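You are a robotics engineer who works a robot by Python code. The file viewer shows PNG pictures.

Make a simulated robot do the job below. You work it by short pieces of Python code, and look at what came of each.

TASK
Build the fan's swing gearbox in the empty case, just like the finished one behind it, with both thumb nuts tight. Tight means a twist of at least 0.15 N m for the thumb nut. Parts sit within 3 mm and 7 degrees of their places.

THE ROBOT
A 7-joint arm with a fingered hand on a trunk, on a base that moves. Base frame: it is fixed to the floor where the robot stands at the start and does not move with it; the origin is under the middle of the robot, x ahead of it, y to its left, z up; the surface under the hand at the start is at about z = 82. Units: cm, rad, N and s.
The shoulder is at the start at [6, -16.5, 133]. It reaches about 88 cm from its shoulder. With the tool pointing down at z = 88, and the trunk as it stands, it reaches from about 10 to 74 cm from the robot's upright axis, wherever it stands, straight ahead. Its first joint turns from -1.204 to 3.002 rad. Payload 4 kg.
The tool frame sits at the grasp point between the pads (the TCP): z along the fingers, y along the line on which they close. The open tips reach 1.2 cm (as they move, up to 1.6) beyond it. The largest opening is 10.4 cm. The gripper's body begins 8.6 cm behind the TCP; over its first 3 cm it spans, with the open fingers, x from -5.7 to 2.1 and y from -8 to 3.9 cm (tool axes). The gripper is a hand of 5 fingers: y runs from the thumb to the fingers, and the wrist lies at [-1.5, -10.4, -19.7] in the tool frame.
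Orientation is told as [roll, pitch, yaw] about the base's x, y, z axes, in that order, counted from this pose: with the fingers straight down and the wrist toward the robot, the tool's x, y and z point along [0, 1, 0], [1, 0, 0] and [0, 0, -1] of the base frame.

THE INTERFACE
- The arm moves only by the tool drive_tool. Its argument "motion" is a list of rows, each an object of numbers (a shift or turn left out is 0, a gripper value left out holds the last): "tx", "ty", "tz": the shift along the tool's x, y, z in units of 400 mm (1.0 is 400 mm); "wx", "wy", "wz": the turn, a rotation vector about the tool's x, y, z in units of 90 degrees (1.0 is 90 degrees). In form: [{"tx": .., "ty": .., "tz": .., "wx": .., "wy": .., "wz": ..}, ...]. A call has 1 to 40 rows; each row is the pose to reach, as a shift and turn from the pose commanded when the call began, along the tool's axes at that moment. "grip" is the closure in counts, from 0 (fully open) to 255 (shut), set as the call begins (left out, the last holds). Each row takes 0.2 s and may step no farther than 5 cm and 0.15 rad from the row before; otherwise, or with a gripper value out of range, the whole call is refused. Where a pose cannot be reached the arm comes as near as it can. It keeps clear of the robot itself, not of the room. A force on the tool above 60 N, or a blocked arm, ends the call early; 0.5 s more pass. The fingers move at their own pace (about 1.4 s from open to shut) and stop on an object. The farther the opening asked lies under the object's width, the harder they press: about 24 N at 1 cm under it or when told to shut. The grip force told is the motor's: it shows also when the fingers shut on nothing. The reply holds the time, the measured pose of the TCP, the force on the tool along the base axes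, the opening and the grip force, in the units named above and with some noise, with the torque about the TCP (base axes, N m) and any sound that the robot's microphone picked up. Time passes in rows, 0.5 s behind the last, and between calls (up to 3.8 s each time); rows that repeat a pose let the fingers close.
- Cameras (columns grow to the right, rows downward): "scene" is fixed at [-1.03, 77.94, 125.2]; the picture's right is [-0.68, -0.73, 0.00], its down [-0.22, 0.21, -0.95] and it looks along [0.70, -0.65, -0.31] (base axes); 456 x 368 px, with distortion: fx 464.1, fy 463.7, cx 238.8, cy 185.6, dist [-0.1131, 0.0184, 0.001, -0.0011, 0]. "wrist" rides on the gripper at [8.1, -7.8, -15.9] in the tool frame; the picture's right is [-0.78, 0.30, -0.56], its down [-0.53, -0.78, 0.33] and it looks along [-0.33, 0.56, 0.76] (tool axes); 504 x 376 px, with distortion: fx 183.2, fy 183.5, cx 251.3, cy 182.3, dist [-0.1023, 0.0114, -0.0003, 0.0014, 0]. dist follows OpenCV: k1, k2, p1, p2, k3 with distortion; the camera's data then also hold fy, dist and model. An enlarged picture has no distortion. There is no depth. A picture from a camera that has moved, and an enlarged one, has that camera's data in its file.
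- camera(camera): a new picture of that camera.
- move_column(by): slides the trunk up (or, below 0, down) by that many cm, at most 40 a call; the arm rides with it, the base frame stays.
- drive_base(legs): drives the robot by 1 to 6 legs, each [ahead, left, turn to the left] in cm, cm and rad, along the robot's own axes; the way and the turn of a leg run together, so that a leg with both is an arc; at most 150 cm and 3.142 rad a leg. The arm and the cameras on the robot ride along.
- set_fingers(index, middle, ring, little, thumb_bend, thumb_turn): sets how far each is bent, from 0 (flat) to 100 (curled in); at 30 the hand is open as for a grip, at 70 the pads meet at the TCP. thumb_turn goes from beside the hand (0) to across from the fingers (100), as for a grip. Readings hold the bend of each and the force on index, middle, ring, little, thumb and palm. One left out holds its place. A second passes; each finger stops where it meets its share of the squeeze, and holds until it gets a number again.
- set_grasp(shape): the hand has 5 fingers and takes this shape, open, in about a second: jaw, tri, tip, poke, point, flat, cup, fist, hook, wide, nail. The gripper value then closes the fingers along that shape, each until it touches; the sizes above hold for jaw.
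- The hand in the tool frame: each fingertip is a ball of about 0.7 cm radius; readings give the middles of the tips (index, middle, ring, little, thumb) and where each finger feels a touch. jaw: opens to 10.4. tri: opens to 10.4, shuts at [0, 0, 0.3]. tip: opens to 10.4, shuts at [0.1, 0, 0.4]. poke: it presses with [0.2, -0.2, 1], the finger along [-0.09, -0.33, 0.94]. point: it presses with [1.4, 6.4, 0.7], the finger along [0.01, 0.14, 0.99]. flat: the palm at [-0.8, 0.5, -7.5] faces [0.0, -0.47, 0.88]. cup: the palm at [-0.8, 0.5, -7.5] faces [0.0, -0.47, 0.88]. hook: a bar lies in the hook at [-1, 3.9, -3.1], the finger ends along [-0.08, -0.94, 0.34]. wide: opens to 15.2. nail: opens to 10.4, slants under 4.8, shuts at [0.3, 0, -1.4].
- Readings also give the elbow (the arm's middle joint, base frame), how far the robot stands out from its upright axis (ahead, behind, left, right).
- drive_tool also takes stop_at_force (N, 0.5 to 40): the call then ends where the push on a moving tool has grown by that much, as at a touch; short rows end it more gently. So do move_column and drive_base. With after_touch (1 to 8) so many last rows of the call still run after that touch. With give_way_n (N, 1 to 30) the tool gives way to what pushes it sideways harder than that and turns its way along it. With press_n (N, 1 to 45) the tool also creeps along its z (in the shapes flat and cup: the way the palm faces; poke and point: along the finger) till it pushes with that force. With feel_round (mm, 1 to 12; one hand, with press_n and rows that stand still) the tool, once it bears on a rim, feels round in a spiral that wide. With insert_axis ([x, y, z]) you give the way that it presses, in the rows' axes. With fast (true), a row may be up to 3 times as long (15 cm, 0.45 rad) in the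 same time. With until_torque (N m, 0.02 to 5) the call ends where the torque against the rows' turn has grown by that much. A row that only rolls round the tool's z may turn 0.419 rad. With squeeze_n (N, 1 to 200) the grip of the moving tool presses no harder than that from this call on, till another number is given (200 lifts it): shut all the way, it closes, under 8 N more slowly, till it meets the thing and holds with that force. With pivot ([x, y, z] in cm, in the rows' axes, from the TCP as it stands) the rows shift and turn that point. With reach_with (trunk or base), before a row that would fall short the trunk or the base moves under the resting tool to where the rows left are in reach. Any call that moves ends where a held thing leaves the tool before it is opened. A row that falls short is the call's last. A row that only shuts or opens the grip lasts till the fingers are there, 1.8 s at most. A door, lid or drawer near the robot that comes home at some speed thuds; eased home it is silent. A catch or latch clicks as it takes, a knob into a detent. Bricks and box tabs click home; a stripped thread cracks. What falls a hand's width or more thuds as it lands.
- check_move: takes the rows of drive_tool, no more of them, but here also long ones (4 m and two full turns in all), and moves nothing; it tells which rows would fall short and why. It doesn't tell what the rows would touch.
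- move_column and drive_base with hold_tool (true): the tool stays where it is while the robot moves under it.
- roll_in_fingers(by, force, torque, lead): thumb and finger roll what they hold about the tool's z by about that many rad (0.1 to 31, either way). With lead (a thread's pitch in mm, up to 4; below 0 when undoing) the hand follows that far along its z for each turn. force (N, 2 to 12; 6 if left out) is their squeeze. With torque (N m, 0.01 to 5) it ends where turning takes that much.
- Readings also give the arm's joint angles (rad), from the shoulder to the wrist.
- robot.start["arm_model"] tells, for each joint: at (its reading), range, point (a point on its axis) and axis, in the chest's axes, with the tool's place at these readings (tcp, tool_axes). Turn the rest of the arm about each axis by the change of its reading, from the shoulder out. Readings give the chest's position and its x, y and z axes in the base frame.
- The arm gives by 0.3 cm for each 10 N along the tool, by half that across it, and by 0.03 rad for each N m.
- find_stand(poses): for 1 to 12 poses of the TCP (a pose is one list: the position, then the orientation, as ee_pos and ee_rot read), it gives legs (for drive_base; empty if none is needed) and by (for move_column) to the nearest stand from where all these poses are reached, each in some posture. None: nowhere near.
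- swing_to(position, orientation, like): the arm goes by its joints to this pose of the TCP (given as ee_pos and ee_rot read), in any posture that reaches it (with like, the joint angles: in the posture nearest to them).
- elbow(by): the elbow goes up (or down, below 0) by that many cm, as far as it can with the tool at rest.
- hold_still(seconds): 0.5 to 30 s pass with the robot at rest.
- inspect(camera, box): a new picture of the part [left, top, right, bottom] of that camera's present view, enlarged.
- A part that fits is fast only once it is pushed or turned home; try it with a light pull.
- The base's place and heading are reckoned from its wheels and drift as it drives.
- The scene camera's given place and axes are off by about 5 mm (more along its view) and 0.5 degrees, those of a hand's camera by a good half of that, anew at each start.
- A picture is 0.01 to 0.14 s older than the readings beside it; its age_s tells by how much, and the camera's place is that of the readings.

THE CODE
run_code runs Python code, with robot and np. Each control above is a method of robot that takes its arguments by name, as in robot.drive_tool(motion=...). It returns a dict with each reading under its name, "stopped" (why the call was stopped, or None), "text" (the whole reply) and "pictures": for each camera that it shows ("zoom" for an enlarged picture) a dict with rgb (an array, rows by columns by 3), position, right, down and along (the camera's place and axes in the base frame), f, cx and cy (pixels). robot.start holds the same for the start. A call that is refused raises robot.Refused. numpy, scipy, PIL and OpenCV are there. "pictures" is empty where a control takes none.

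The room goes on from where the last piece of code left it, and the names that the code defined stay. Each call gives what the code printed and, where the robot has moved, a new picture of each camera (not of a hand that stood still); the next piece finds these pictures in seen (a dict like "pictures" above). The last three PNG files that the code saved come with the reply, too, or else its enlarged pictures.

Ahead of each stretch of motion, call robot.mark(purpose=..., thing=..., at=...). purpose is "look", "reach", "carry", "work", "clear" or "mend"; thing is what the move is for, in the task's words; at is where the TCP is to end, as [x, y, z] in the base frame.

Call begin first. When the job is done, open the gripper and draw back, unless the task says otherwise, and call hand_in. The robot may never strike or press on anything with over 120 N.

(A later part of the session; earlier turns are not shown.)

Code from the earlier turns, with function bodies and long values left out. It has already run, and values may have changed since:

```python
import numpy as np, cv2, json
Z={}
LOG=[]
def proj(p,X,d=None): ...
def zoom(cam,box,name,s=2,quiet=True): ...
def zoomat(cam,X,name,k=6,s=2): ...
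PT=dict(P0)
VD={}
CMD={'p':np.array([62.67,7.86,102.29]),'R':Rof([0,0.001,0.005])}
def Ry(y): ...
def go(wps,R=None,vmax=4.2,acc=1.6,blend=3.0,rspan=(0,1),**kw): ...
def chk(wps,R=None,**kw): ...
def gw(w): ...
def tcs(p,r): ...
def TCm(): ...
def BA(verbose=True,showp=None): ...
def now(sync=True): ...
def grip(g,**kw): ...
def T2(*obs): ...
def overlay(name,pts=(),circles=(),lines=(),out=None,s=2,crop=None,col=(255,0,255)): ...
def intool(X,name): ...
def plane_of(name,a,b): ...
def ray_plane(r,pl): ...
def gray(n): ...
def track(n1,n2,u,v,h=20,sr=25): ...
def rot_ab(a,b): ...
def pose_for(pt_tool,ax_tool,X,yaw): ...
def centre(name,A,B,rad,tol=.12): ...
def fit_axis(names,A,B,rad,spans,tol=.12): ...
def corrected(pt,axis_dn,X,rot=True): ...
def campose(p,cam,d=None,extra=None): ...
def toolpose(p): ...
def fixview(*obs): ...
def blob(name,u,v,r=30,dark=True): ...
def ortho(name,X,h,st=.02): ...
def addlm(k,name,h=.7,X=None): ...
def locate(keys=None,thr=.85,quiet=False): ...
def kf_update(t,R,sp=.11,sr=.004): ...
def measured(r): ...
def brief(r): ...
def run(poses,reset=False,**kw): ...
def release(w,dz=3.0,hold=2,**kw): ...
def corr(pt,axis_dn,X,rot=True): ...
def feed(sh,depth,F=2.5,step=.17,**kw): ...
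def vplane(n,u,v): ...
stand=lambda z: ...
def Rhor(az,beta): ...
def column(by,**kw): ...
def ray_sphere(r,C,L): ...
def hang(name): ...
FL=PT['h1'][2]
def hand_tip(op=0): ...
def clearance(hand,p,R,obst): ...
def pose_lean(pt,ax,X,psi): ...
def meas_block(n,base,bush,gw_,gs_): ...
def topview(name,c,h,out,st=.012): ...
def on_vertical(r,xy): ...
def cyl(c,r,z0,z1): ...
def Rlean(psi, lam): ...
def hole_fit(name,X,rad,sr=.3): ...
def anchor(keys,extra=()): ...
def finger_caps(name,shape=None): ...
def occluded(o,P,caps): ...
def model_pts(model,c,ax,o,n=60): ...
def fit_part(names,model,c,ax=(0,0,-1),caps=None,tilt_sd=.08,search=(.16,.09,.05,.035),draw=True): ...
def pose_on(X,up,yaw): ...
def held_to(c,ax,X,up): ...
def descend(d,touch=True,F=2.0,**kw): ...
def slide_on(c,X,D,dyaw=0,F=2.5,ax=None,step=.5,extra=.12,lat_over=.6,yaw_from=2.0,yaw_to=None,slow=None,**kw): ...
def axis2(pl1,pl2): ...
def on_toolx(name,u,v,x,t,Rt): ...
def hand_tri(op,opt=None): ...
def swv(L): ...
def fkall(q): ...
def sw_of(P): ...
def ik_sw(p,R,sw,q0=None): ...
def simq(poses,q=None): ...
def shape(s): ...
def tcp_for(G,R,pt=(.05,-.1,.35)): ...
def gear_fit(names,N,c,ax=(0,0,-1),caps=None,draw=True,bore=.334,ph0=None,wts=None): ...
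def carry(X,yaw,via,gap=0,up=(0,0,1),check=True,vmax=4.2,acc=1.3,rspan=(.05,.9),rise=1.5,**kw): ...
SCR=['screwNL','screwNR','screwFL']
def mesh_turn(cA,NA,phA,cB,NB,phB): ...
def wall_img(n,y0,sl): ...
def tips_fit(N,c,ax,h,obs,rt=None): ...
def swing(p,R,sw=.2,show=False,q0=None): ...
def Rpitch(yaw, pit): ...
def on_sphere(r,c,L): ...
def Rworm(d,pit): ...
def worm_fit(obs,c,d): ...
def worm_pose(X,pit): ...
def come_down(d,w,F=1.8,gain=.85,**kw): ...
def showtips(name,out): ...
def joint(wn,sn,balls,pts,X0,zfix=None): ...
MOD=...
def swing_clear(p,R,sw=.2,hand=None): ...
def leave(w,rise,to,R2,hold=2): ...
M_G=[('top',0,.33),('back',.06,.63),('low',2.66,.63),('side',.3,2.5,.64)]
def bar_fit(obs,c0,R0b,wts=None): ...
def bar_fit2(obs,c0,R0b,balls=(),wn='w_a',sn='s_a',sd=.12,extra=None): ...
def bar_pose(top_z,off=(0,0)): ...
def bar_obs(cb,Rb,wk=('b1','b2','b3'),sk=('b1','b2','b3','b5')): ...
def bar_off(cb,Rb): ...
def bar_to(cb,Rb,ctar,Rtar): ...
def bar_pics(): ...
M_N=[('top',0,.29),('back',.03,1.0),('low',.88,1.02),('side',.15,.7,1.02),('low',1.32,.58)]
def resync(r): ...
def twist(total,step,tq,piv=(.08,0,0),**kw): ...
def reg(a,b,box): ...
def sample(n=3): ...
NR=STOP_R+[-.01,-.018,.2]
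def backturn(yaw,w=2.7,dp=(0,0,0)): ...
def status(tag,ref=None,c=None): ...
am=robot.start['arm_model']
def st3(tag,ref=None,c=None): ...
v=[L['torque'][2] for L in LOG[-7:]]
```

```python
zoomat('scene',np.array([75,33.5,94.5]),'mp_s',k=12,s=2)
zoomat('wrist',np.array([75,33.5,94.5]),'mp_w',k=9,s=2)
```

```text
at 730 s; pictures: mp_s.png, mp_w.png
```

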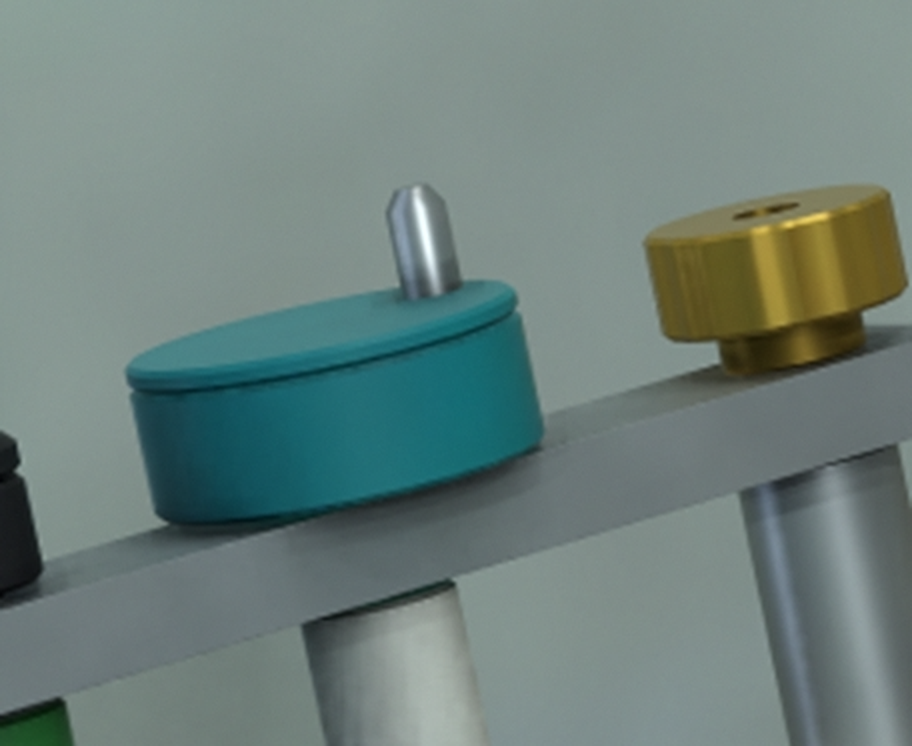

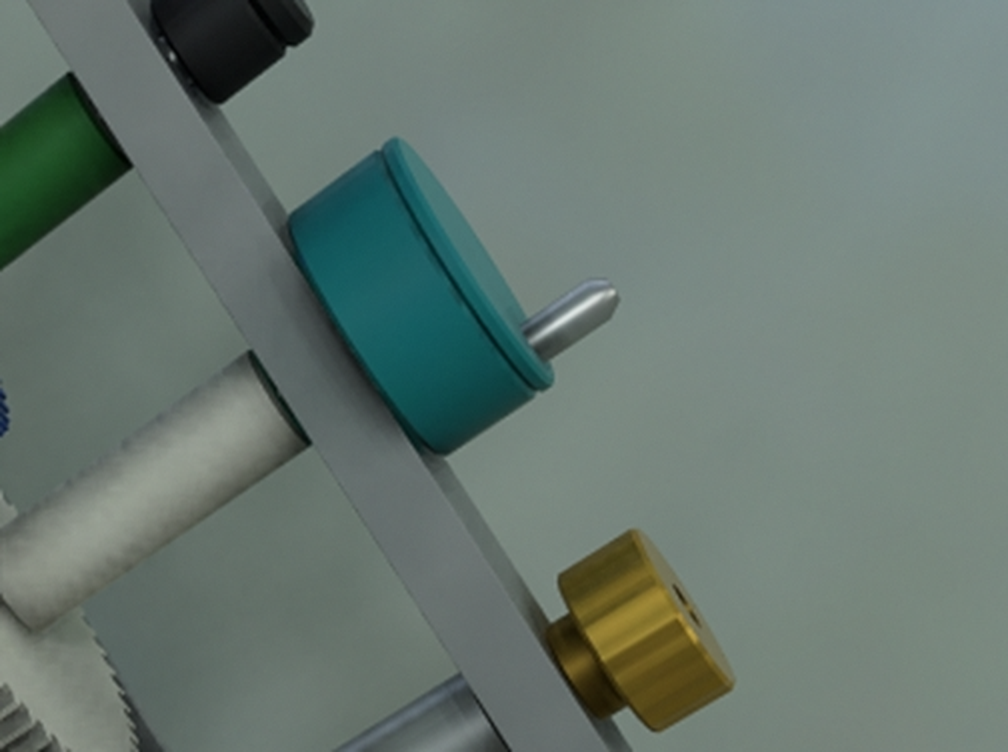

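```python
locate(SCR,thr=.8,quiet=True)
Cc,e1=T2(('mp_s',321,331),('mp_w',476,258));Pp,e2=T2(('mp_s',432,290),('mp_w',534,343));Nn,e3=T2(('mp_s',767,210),('mp_w',686,603));Pt,e4=T2(('mp_s',412,184),('mp_w',615,288))
print(Cc,e1,Pp,e2,Nn,e3,Pt,e4)
up=(Pt-Pp)/np.linalg.norm(Pt-Pp);print('up',up,np.linalg.norm(Pt-Pp))
a=Nn-Cc;a-=up*(a@up);b=Pp-Cc;b-=up*(b@up)
print(np.linalg.norm(a),np.linalg.norm(b),'pin angle from the line to the right nut (ccw +):',np.degrees(np.arctan2(np.cross(a,b)@up,a@b)))
zoomat('scene',PT['teal'],'teal_s',k=10,s=2);zoomat('scene',PT['red']-[0,0,1],'red_s',k=10,s=2)
```

```text
used ['screwNL', 'screwNR', 'screwFL'] view 291 [0.0125, -0.047, 0.0082, -0.0016, 0.0001, -0.0] res [-0.7, -0.0, 0.2, -0.2, 0.6, 0.5]
  tool [49.976 28.866 91.374] [0.003 0.002 0.521]
[75.039 34.63  95.12 ] [0.031 0.031] [75.14  33.519 95.159] [0.007 0.007] [75.181 30.248 95.084] [0.008 0.008] [75.323 33.53  96.04 ] [0.005 0.005]
up [0.203 0.013 0.979] 0.8991521677300606
4.384716476067969 1.1161627877479903 pin angle from the line to the right nut (ccw +): 2.7638814433552676
at 730 s; pictures: teal_s.png, red_s.png
```

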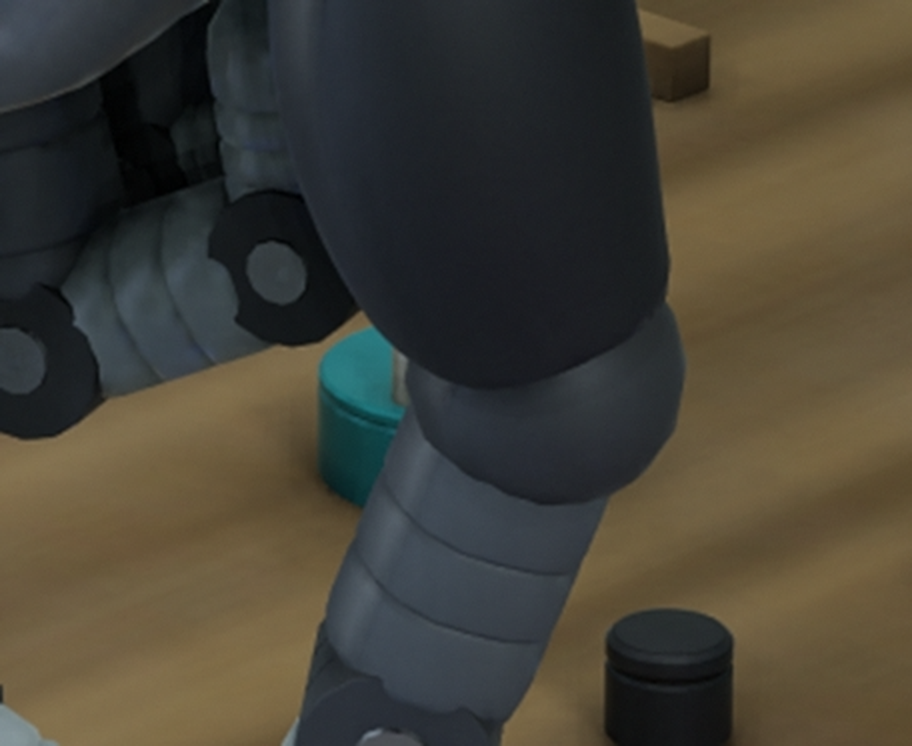

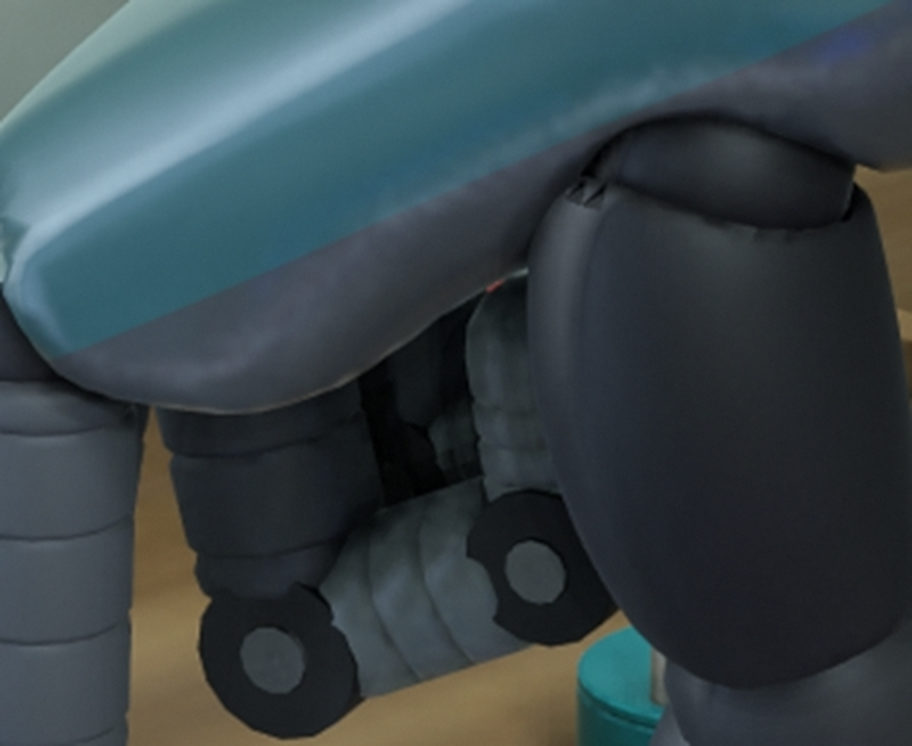

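```python
LIM=np.array(am['range'])
def marg(q): return np.minimum(q-LIM[:,0],LIM[:,1]-q).min()
for nm,p,ys in [('pick',np.array([68.04,6.67,84.2]),[-1.5,-1.2,-.9,-.6,-.3,0,3.2,3.5]),('place',np.array([49.8,33.37,91.4]),[1.4,1.7,2.0,2.3,2.6,2.9])]:
    for y in ys:
        o=[]
        for sw in (-.2,.2,.6,1.0):
            try:
                q,e=ik_sw(p,Ry(y),sw,None);P=fkall(q)[0]
                o.append(f'sw{sw}: e{e:.2f} m{marg(q):.2f} q6 {q[5]:.2f} q7 {q[6]:.2f} el{P[3].round(0)}')
            except Exception as ex: o.append(str(ex))
        print(nm,y,' | '.join(o))
```

```text
pick -1.5 sw-0.2: e0.00 m0.10 q6 -1.87 q7 1.53 el[35. 10. 97.] | sw0.2: e0.02 m0.05 q6 -1.96 q7 1.62 el[36.  6. 97.] | sw0.6: e0.07 m0.05 q6 -1.96 q7 1.62 el[36.  6. 97.] | sw1.0: e0.11 m0.05 q6 -1.96 q7 1.63 el[36.  6. 97.]
pick -1.2 sw-0.2: e0.00 m0.12 q6 -1.73 q7 1.25 el[33.  9. 96.] | sw0.2: e0.00 m0.11 q6 -1.90 q7 1.46 el[35.  2. 96.] | sw0.6: e0.04 m0.05 q6 -1.96 q7 1.64 el[38. -3. 97.] | sw1.0: e0.20 m0.05 q6 -1.96 q7 1.68 el[38. -4. 98.]
pick -0.9 sw-0.2: e0.00 m0.14 q6 -1.59 q7 0.96 el[30.  8. 94.] | sw0.2: e0.00 m0.26 q6 -1.75 q7 1.20 el[33.  0. 94.] | sw0.6: e0.00 m0.18 q6 -1.83 q7 1.48 el[37. -7. 97.] | sw1.0: e0.00 m0.20 q6 -1.81 q7 1.77 el[ 41. -12. 103.]
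pick -0.6 sw-0.2: e0.00 m0.17 q6 -1.46 q7 0.65 el[29.  7. 93.] | sw0.2: e0.00 m0.40 q6 -1.60 q7 0.92 el[31. -1. 93.] | sw0.6: e0.00 m0.34 q6 -1.67 q7 1.22 el[35. -9. 96.] | sw1.0: e0.00 m0.36 q6 -1.64 q7 1.52 el[ 39. -14. 102.]
pick -0.3 sw-0.2: e0.00 m0.20 q6 -1.38 q7 0.32 el[28.  6. 93.] | sw0.2: e0.00 m0.48 q6 -1.47 q7 0.62 el[30. -3. 93.] | sw0.6: e0.00 m0.51 q6 -1.50 q7 0.93 el[ 33. -11.  96.] | sw1.0: e0.00 m0.55 q6 -1.45 q7 1.24 el[ 37. -16. 102.]
pick 0 sw-0.2: e0.00 m0.22 q6 -1.35 q7 -0.03 el[28.  6. 93.] | sw0.2: e0.00 m0.51 q6 -1.38 q7 0.29 el[29. -4. 93.] | sw0.6: e0.00 m0.66 q6 -1.35 q7 0.61 el[ 32. -12.  96.] | sw1.0: e0.00 m0.75 q6 -1.26 q7 0.92 el[ 36. -18. 102.]
pick 3.2 sw-0.2: e0.66 m0.05 q6 -1.96 q7 2.95 el[ 47.   9. 112.] | sw0.2: e0.68 m0.05 q6 -1.96 q7 2.95 el[ 47.   9. 112.] | sw0.6: e0.70 m0.05 q6 -1.96 q7 2.95 el[ 47.   9. 112.] | sw1.0: e0.72 m0.05 q6 -1.96 q7 2.95 el[ 47.   9. 112.]
pick 3.5 sw-0.2: e0.50 m0.05 q6 -1.96 q7 2.78 el[ 47.  10. 112.] | sw0.2: e0.53 m0.05 q6 -1.96 q7 2.78 el[ 47.  10. 112.] | sw0.6: e0.57 m0.05 q6 -1.96 q7 2.78 el[ 47.  10. 112.] | sw1.0: e0.60 m0.05 q6 -1.96 q7 2.78 el[ 47.  10. 112.]
place 1.4 sw-0.2: e0.00 m0.06 q6 -1.78 q7 -0.75 el[25. 12. 94.] | sw0.2: e0.00 m0.32 q6 -1.64 q7 -0.45 el[31.  3. 94.] | sw0.6: e0.00 m0.54 q6 -1.43 q7 -0.19 el[38. -3. 97.] | sw1.0: e0.00 m0.64 q6 -1.18 q7 0.03 el[ 43.  -8. 104.]
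place 1.7 sw-0.2: e0.00 m0.05 q6 -1.90 q7 -0.98 el[28. 12. 94.] | sw0.2: e0.00 m0.28 q6 -1.72 q7 -0.72 el[33.  4. 95.] | sw0.6: e0.00 m0.51 q6 -1.48 q7 -0.52 el[39. -3. 98.] | sw1.0: e0.00 m0.65 q6 -1.20 q7 -0.37 el[ 44.  -7. 105.]
place 2.0 sw-0.2: e0.02 m0.05 q6 -1.96 q7 -1.12 el[32. 10. 95.] | sw0.2: e0.00 m0.17 q6 -1.83 q7 -0.98 el[35.  6. 96.] | sw0.6: e0.00 m0.43 q6 -1.58 q7 -0.82 el[40. -1. 99.] | sw1.0: e0.00 m0.60 q6 -1.29 q7 -0.73 el[ 45.  -5. 105.]
place 2.3 sw-0.2: e0.03 m0.05 q6 -1.96 q7 -1.24 el[36.  7. 97.] | sw0.2: e0.00 m0.05 q6 -1.96 q7 -1.24 el[36.  7. 97.] | sw0.6: e0.00 m0.30 q6 -1.71 q7 -1.10 el[ 41.   1. 101.] | sw1.0: e0.00 m0.52 q6 -1.43 q7 -1.05 el[ 46.  -3. 106.]
place 2.6 sw-0.2: e0.04 m0.05 q6 -1.96 q7 -1.41 el[ 40.   6. 100.] | sw0.2: e0.02 m0.05 q6 -1.96 q7 -1.41 el[ 40.   6. 100.] | sw0.6: e0.00 m0.16 q6 -1.85 q7 -1.37 el[ 42.   4. 102.] | sw1.0: e0.00 m0.41 q6 -1.59 q7 -1.34 el[ 46.   0. 107.]
place 2.9 sw-0.2: e0.06 m0.05 q6 -1.96 q7 -1.63 el[ 44.   6. 104.] | sw0.2: e0.03 m0.05 q6 -1.96 q7 -1.63 el[ 44.   6. 104.] | sw0.6: e0.00 m0.05 q6 -1.96 q7 -1.63 el[ 44.   6. 104.] | sw1.0: e0.00 m0.25 q6 -1.76 q7 -1.61 el[ 47.   3. 108.]
at 730 s; pictures: none, as the robot has not moved
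```

```python
zoomat('wrist',np.array([49.6,37.0,90.6]),'tops_w',k=6,s=2);zoomat('scene',np.array([49.6,37.0,90.6]),'tops_s',k=8,s=2)
print(Z['tops_w']['view'],list(VD)[-3:])
for h in ('h1','h2','h3'):
    X=np.r_[PT[h][:2],FL+6.32];print(h,X,(2*proj(Z['tops_w'],X)).round(1),(2*proj(Z['tops_s'],X)).round(1))
```

```text
291 [274, 275, 291]
h1 [49.45  40.381 90.905] [305.8  46.5] [194.7 469.9]
h2 [49.615 37.078 90.905] [520.7 359.2] [455.3 350.3]
h3 [49.802 33.368 90.905] [758.  704.3] [729.1 224.5]
at 730 s; pictures: tops_w.png, tops_s.png
```

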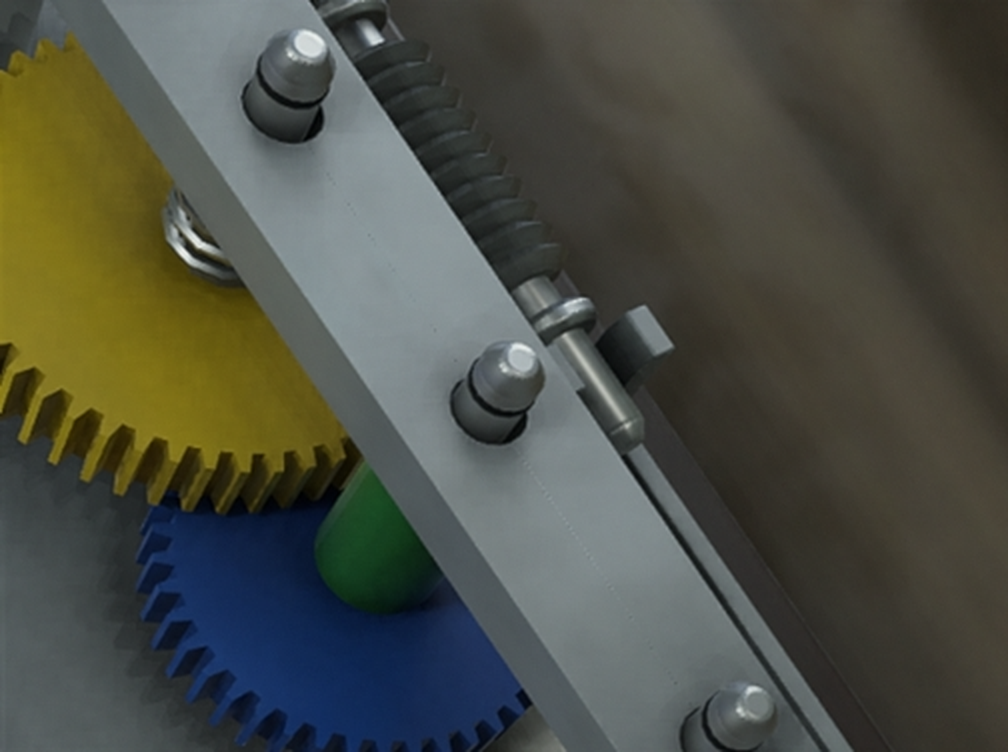

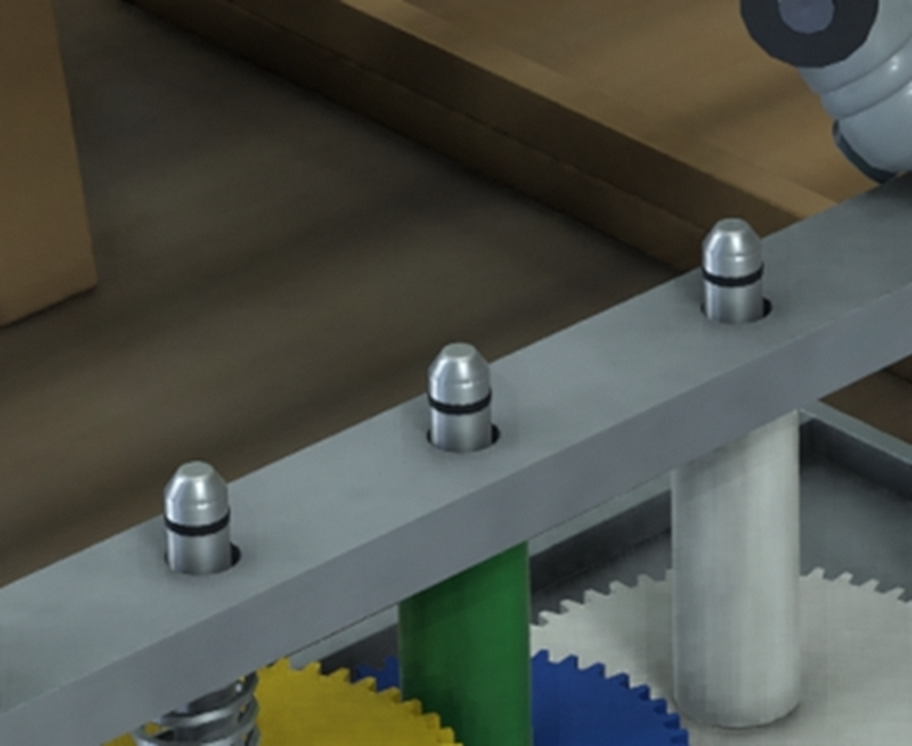

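```python
TOP={}
for h,w,s in [('h1',(309,45),(196,469)),('h2',(520,358),(459,350)),('h3',(757,704),(732,225))]:
    X,e=T2(('tops_w',*w),('tops_s',*s));TOP[h]=X;print(h,X.round(3),e,(X-PT[h]).round(3))
MOD['nutRb']=(NR,1.1,91.3)
robot.mark(purpose='clear',thing='right thumb nut',at=[52,26.5,94.8])
r=leave(4.2,2.4,np.array([52,26.5,94.8]),Ry(.3),hold=3)
hov=PT['teal']+[0,0,3.0];Rt=Ry(-.6)
print(swing_clear(hov,Rt,.75,hand_tri(2.1)));swing(hov,Rt,.75,show=True)
```

```text
h1 [49.461 40.37  90.918] [0.016 0.016] [ 0.011 -0.011  6.333]
h2 [49.583 37.073 90.931] [0.016 0.016] [-0.032 -0.005  6.347]
h3 [49.773 33.368 90.918] [0.012 0.012] [-0.029 -0.     6.333]
aim [52.  26.5 94.8] [0.  0.  0.3] | meas [51.92 26.51 94.82] [0.003 0.003 0.305] | cmd [51.98 26.5  94.8 ]
   t 732.9 F [-1.1, 0.4, -0.3] T [-0.05, 0.0, -0.01] w 4.34 ff 0.0 [0.0, 0.0, 0.0, 0.1, 0.1, 0.0] cz 124.2 []
   tips [[0.89, 2.82, 0.39], [-0.94, 2.76, 0.43], [-2.49, -0.76, -5.57], [-3.61, -0.89, -6.12], [0.04, -2.91, 0.27]]
(3.05, 'thumb', 'nutRb', np.float64(0.05))
[ 0.635  0.173 -1.058  2.136  0.187 -1.827  0.895] [ 0.64  0.37 -0.82  1.69  0.07 -1.74  1.3 ]
   [51.6 26.8 94.9] [0.  0.  0.3] el [37.7 -4.6 97.6] wr [ 42.1  22.2 114.6] cam [ 41.7  32.2 110.8]
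   [54.  25.1 93.8] [0.   0.01 0.19] el [37.7 -5.4 97.7] wr [ 44.3  21.6 113.6] cam [ 45.1  31.5 109.8]
   [56.4 23.1 92.7] [0.   0.02 0.08] el [37.7 -6.3 97.9] wr [ 46.5  20.8 112.6] cam [ 48.4  30.5 108.8]
   [58.7 20.9 91.6] [ 0.    0.03 -0.04] el [37.6 -7.1 98. ] wr [ 48.7  19.7 111.6] cam [ 51.7  29.2 107.8]
   [60.9 18.4 90.6] [ 0.    0.03 -0.15] el [37.6 -8.  98.2] wr [ 50.9  18.4 110.6] cam [ 54.8  27.5 106.7]
   [62.9 15.8 89.7] [-0.    0.02 -0.27] el [37.5 -8.8 98.4] wr [ 52.9  17.  109.7] cam [ 57.9  25.5 105.8]
   [64.8 12.9 88.8] [-0.    0.02 -0.38] el [37.4 -9.7 98.7] wr [ 54.9  15.3 108.7] cam [ 60.9  23.2 104.8]
   [66.5  9.9 87.9] [-0.    0.01 -0.49] el [ 37.4 -10.5  98.9] wr [ 56.8  13.4 107.8] cam [ 63.6  20.6 103.9]
   [68.   6.7 87.2] [-0.   0.  -0.6] el [ 37.2 -11.3  99.1] wr [ 58.6  11.3 106.9] cam [ 66.2  17.8 103.1]
at 733 s; pictures: scene, wrist
```

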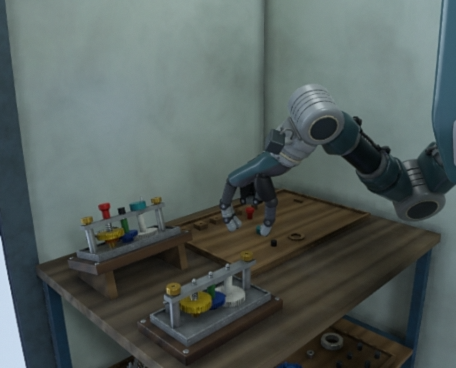

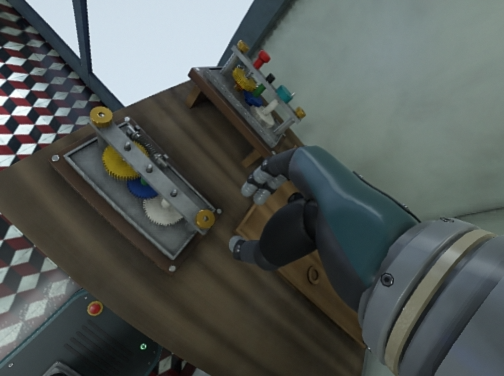

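```python
robot.mark(purpose='reach',thing='teal crank',at=[68.04,6.67,84.2])
r=swing(hov,Rt,.75)
zoomat('wrist',PT['teal']+[0,0,1.2],'tw',k=5);zoomat('scene',PT['teal']+[0,0,1.2],'ts',k=8)
```

```text
swing meas [68.    6.68 87.26] [-0.002  0.005 -0.597] elbow [37.04, -10.84, 98.44] None
   t 734.3 F [1.1, 0.1, 0.0] T [-0.02, 0.0, 0.0] w 4.34 ff 0.1 [0.0, 0.1, 0.0, 0.0, 0.0, 0.1] cz 124.28 []
   tips [[0.89, 2.82, 0.39], [-0.94, 2.76, 0.43], [-2.49, -0.76, -5.57], [-3.61, -0.89, -6.12], [0.04, -2.91, 0.27]]
at 734 s; pictures: scene, wrist, tw.png, ts.png
```

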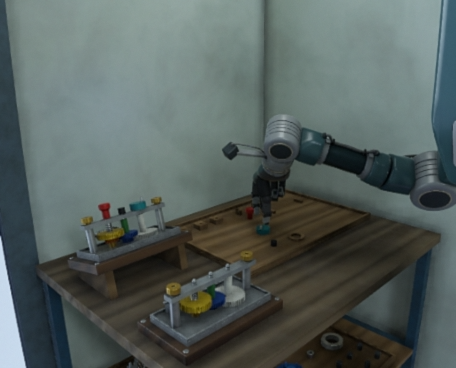

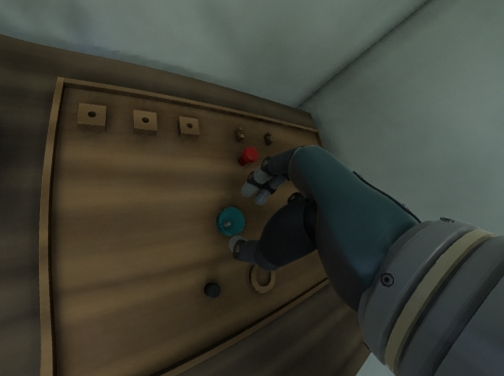

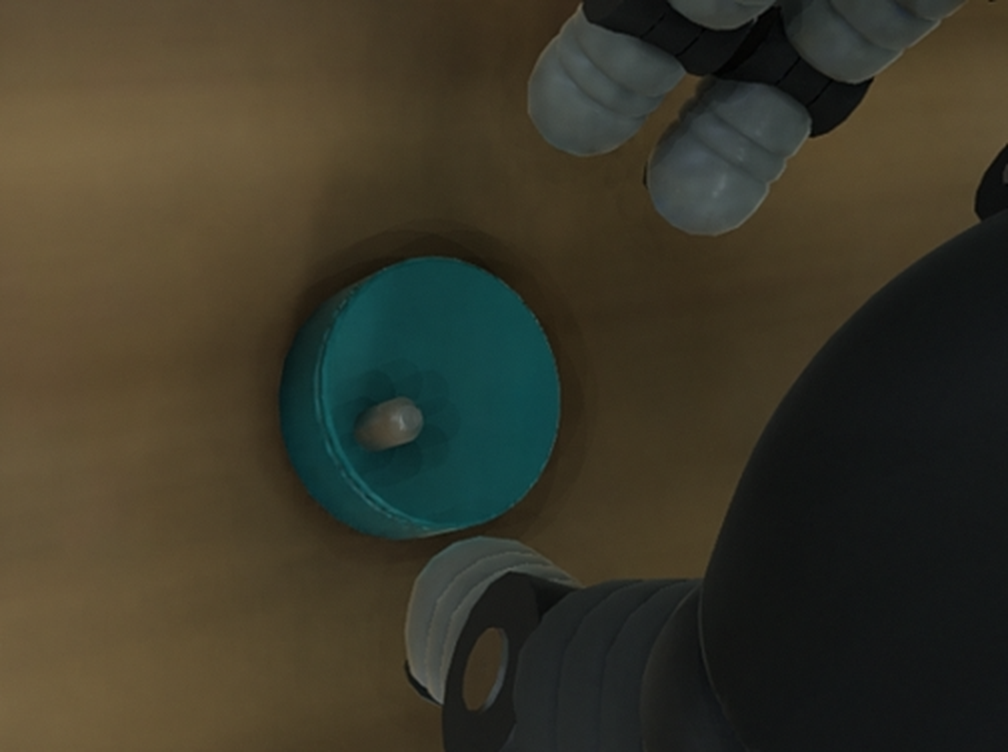

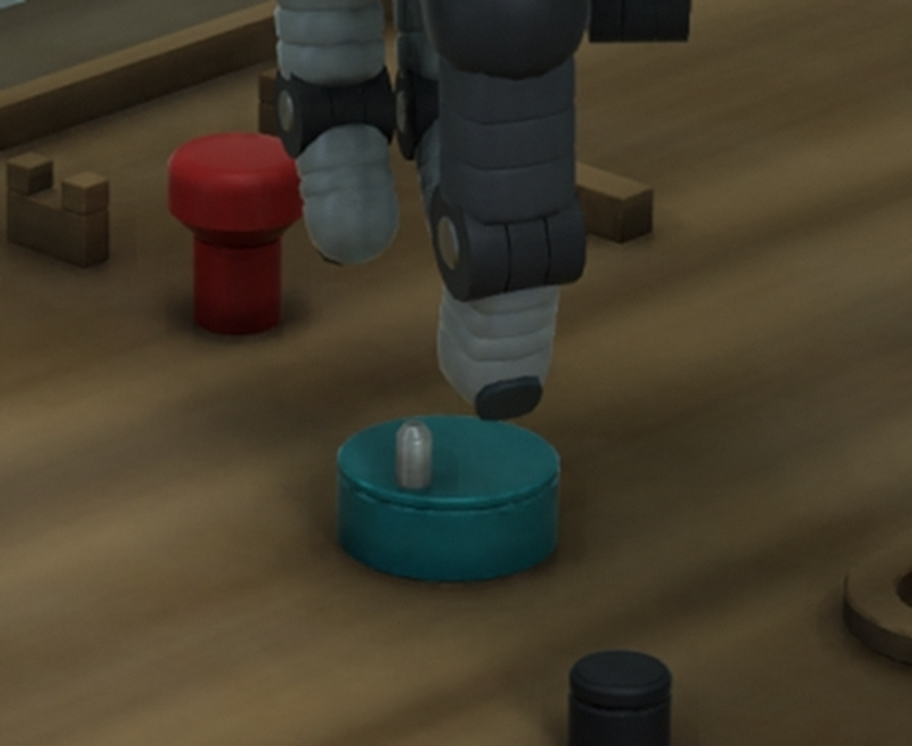

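```python
print(M_N,M_G)
t,R,X,P,Bt=joint('tw','ts',[(0,(584,99),(353,218)),(4,(479,610),(497,352))],[(84.18,(441,393),(449,459))],PT['teal'])
M_T=[('top',.06,1.55),('low',1.33,1.55),('side',.25,1.25,1.57)]
c,ax=fit_part(['tw','ts'],M_T,X,draw=True)
print('in tool',(R.T@(c-t)).round(2))
print('pin',T2(('tw',410,413),('ts',414,424)),T2(('tw',376,430),('ts',414,483)))
```

```text
[('top', 0, 0.29), ('back', 0.03, 1.0), ('low', 0.88, 1.02), ('side', 0.15, 0.7, 1.02), ('low', 1.32, 0.58)] [('top', 0, 0.33), ('back', 0.06, 0.63), ('low', 2.66, 0.63), ('side', 0.3, 2.5, 0.64)]
  tool [67.92  6.69 87.28] part [67.93  6.8  84.19] balls [[0.9, 2.76, 0.4], [0.08, -2.91, 0.28]] part in tool [ 0.1  -0.05  0.34] contact z 86.93 rms 0.76
  fit [67.983  6.754 84.241] axis [ 0.01  -0.027 -1.   ] tilt deg 1.6 n [109, 113] inl 0.95
in tool [0.09 0.03 3.04]
pin (array([67.678,  7.756, 85.083]), array([0.008, 0.008])) (array([67.634,  7.76 , 84.2  ]), array([0.028, 0.028]))
at 734 s; pictures: tw.png, ts.png
```

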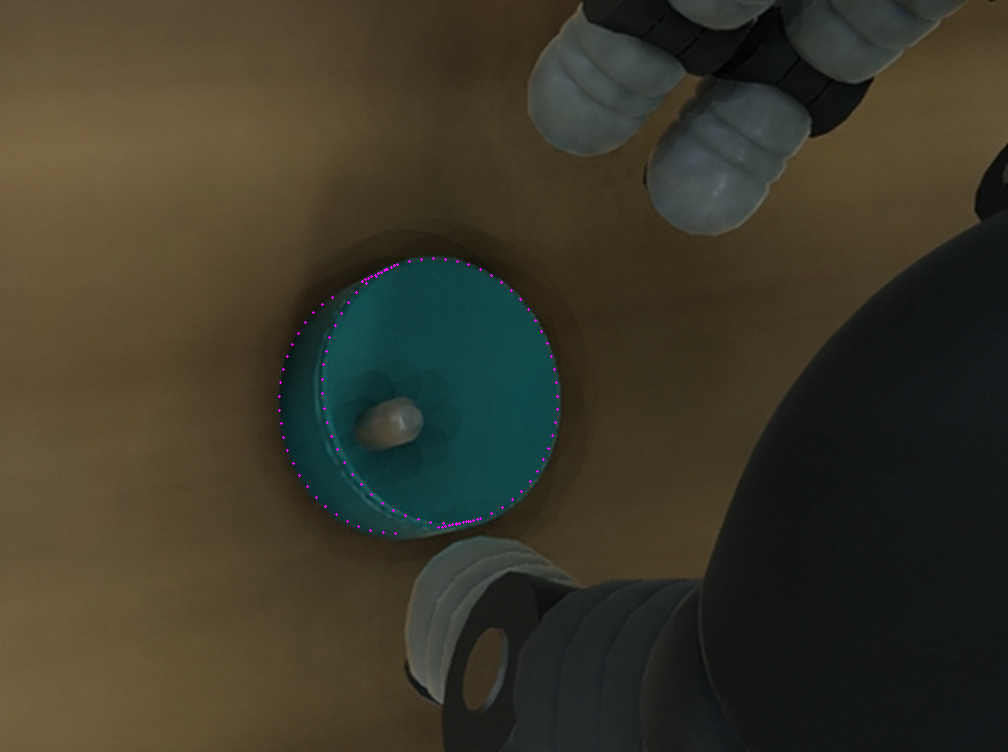

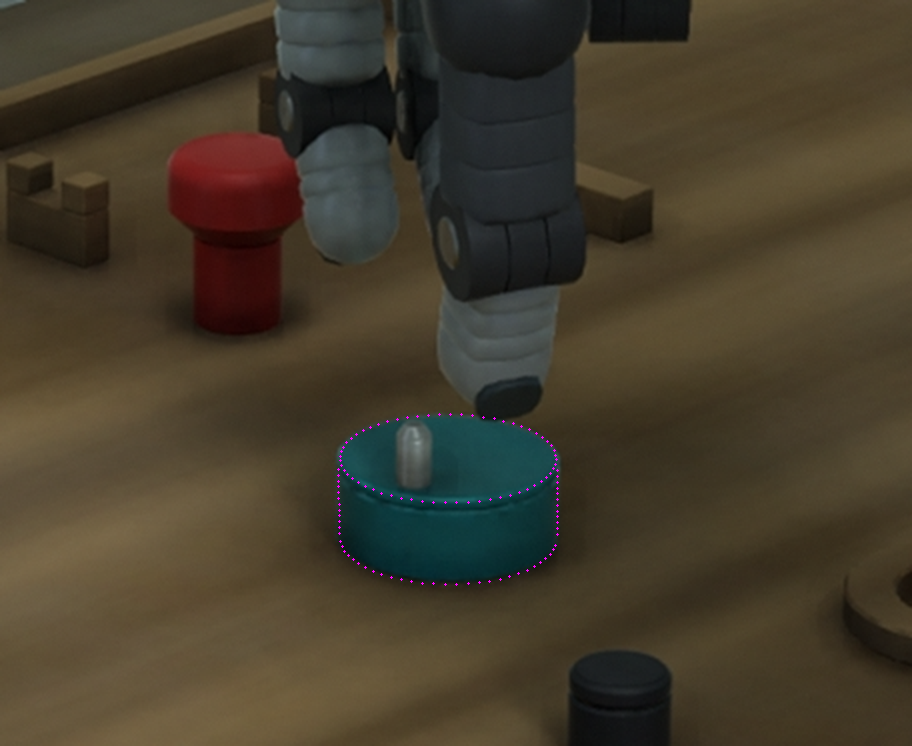

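```python
d=R@np.array([.09,-.04,0]);d[2]=-3.08
r=come_down(d,4.0,gain=1)
zoomat('wrist',PT['teal']+[0,0,0],'tw',k=5);zoomat('scene',PT['teal']+[0,0,0],'ts',k=8)
```

```text
aim [68.06  6.77 84.1 ] [ 0.   0.  -0.6] | meas [68.    6.95 84.05] [-0.003  0.002 -0.595] | cmd [68.04  6.83 84.08]
   t 736.4 F [-0.3, 0.0, -0.2] T [0.02, -0.01, 0.0] w 4.07 ff 0.0 [0.0, 0.0, 0.1, 0.0, 0.0, 0.0] cz 124.28 []
   tips [[0.93, 2.69, 0.36], [-0.9, 2.66, 0.41], [-2.56, -0.74, -5.49], [-3.78, -1.04, -6.29], [0.01, -2.78, 0.33]]
at 736 s; pictures: scene, wrist, tw.png, ts.png
```

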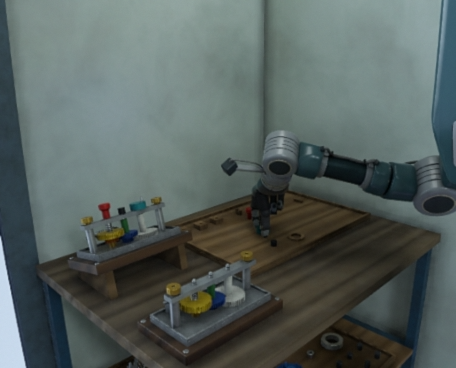

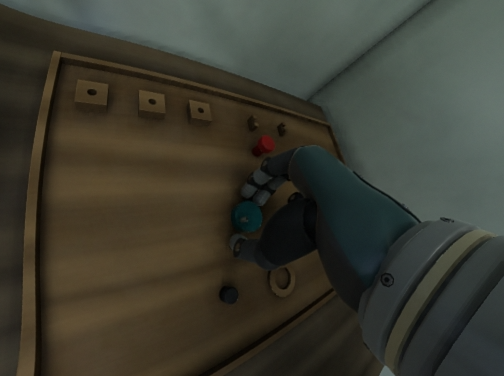

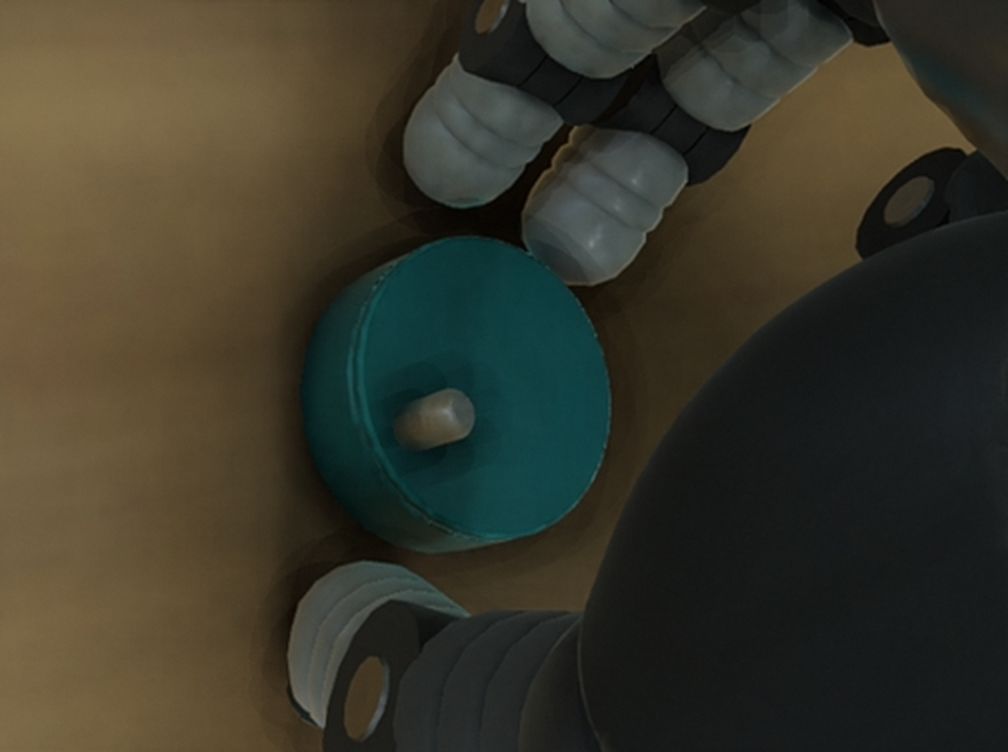

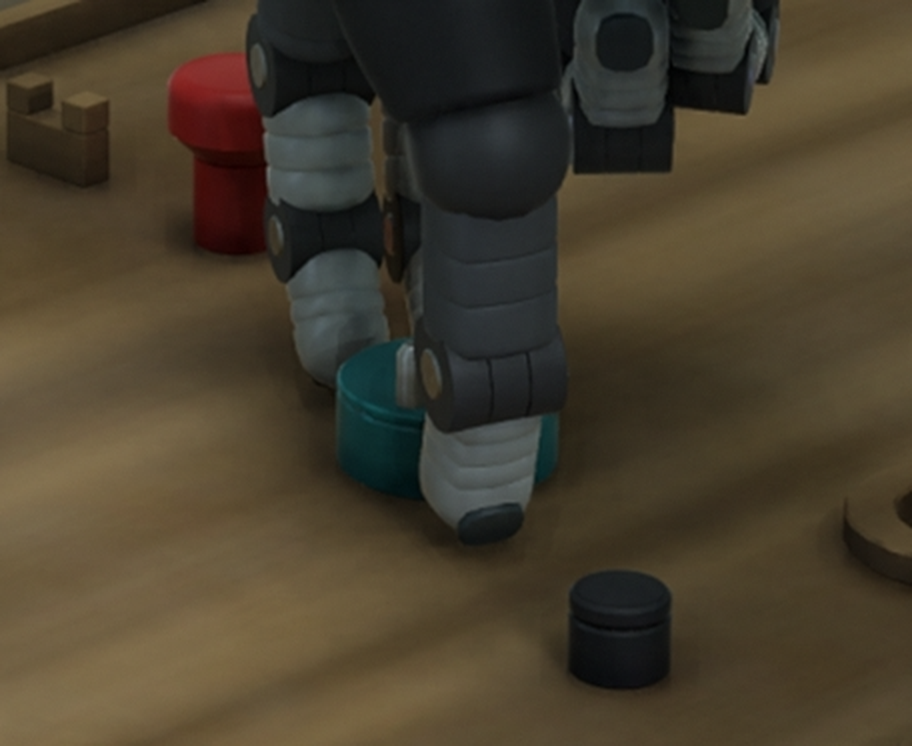

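```python
t,R,X,P,Bt=joint('tw','ts',[(0,(459,152),(340,341)),(4,(361,633),(478,478))],[(84.18,(485,388),(448,382))],PT['teal'])
M_T=[('back',.07,1.55),('low',1.28,1.55),('side',.25,1.2,1.575)]
c,ax=fit_part(['tw','ts'],M_T,X,draw=True,tilt_sd=.003)
print('in tool',(R.T@(c-t)).round(2))
```

```text
tool [67.97  6.96 84.18] part [67.92  6.79 84.17] balls [[0.89, 2.59, 0.39], [0.09, -2.71, 0.31]] part in tool [-0.17  0.06  0.35] contact z 83.82 rms 0.94
  fit [67.939  6.792 84.302] axis [ 0.    -0.001 -1.   ] tilt deg 0.0 n [80, 48] inl 0.85
in tool [-0.16  0.07 -0.13]
at 736 s; pictures: tw.png, ts.png
```

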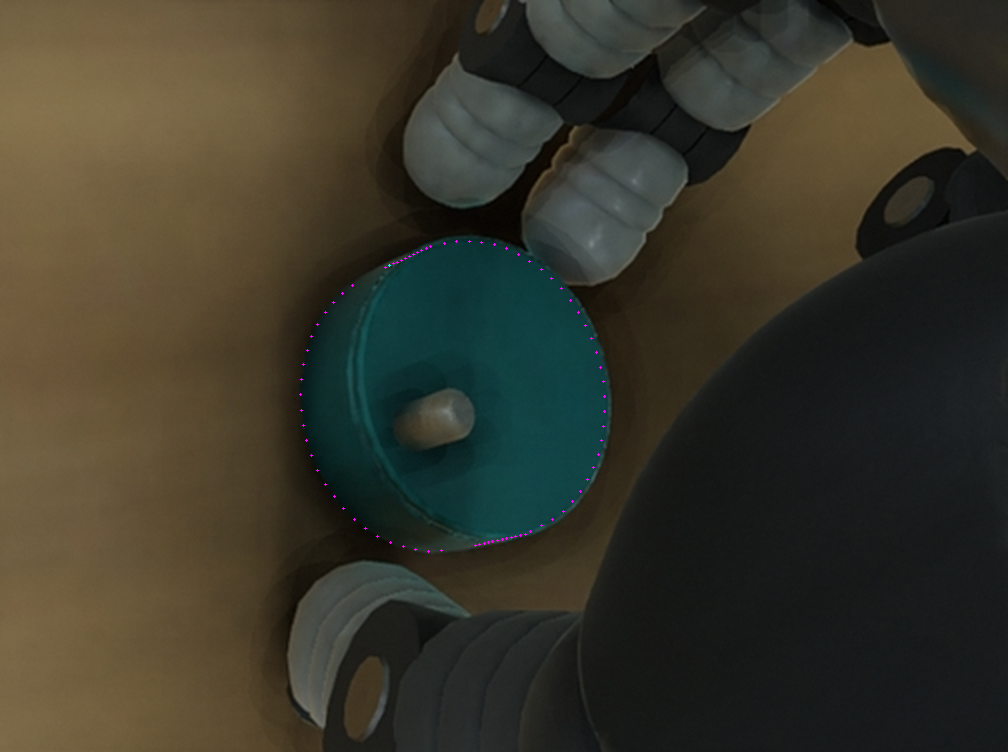

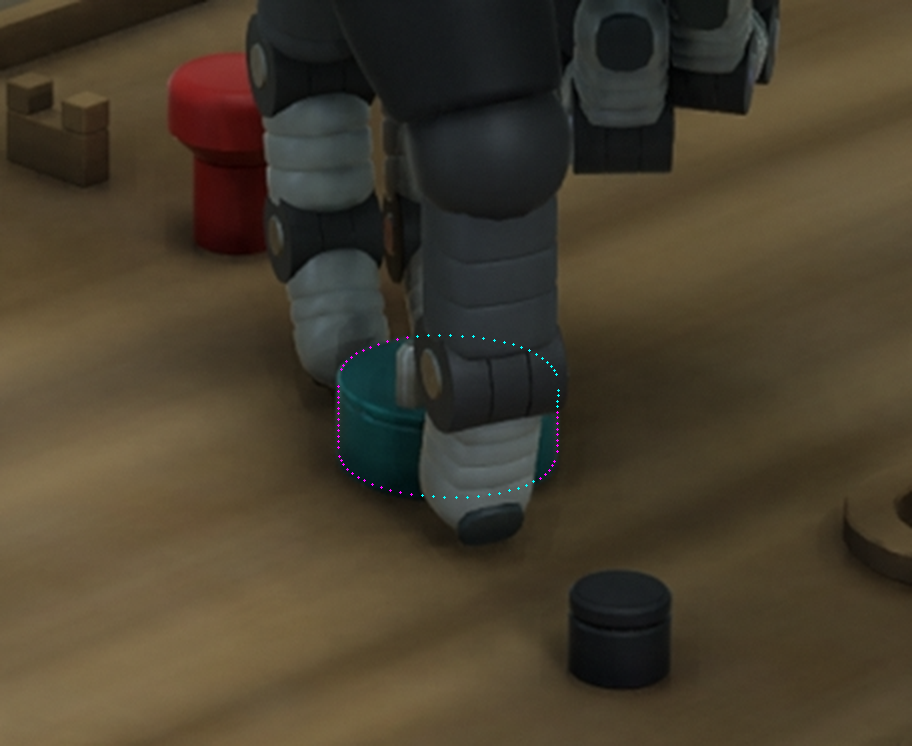

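```python
p=CMD['p']+R@np.array([-.1,0,0])
r=run([(p,CMD['R'])]*2,grip=255,squeeze_n=7.5)
f=r['finger forces']
if f[4]>3 and r['gripper_width']>2:
    robot.mark(purpose='carry',thing='teal crank',at=[49.77,33.37,91.4])
    r=run([(CMD['p']+[0,0,z],CMD['R']) for z in (.2,.7,1.5,2.3,2.7)])
    zoomat('wrist',PT['teal']+[0,0,2.5],'tw',k=5);zoomat('scene',PT['teal']+[0,0,2.5],'ts',k=8)
```

```text
aim [67.98  6.75 84.08] [-0.001  0.001 -0.598] | meas [68.03  6.74 84.06] [-0.002  0.002 -0.596] | cmd [67.98  6.75 84.08]
   t 738.1 F [0.1, 0.3, -0.4] T [0.01, 0.03, -0.01] w 2.52 ff 5.9 [2.0, 2.9, 0.0, 0.0, 4.8, 0.0] cz 124.28 ['touch: [[0.59, 1.25, 0.31], [-0.63, 1.24, 0.31], -, -, [-0.02, -1.71, 0.28]]']
   tips [[0.88, 1.71, 0.42], [-0.87, 1.83, 0.36], [-2.4, -0.63, -6.05], [-3.52, -0.73, -6.73], [-0.01, -2.3, 0.28]]
aim [67.98  6.75 86.78] [-0.001  0.001 -0.598] | meas [67.91  6.72 86.88] [-0.002  0.003 -0.595] | cmd [67.96  6.74 86.81]
   t 739.6 F [-1.5, 0.2, 0.3] T [-0.02, 0.01, 0.0] w 2.59 ff 7.9 [2.8, 4.2, 0.0, 0.0, 6.3, 0.0] cz 124.28 ['touch: [[0.6, 1.31, 0.32], [-0.59, 1.36, 0.35], -, -, [0.07, -1.7, 0.2]]']
   tips [[0.8, 1.69, 0.41], [-0.83, 1.85, 0.43], [-2.53, -0.35, -6.62], [-3.66, -0.56, -7.01], [0.16, -2.18, 0.3]]
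at 740 s; pictures: scene, wrist, tw.png, ts.png
```

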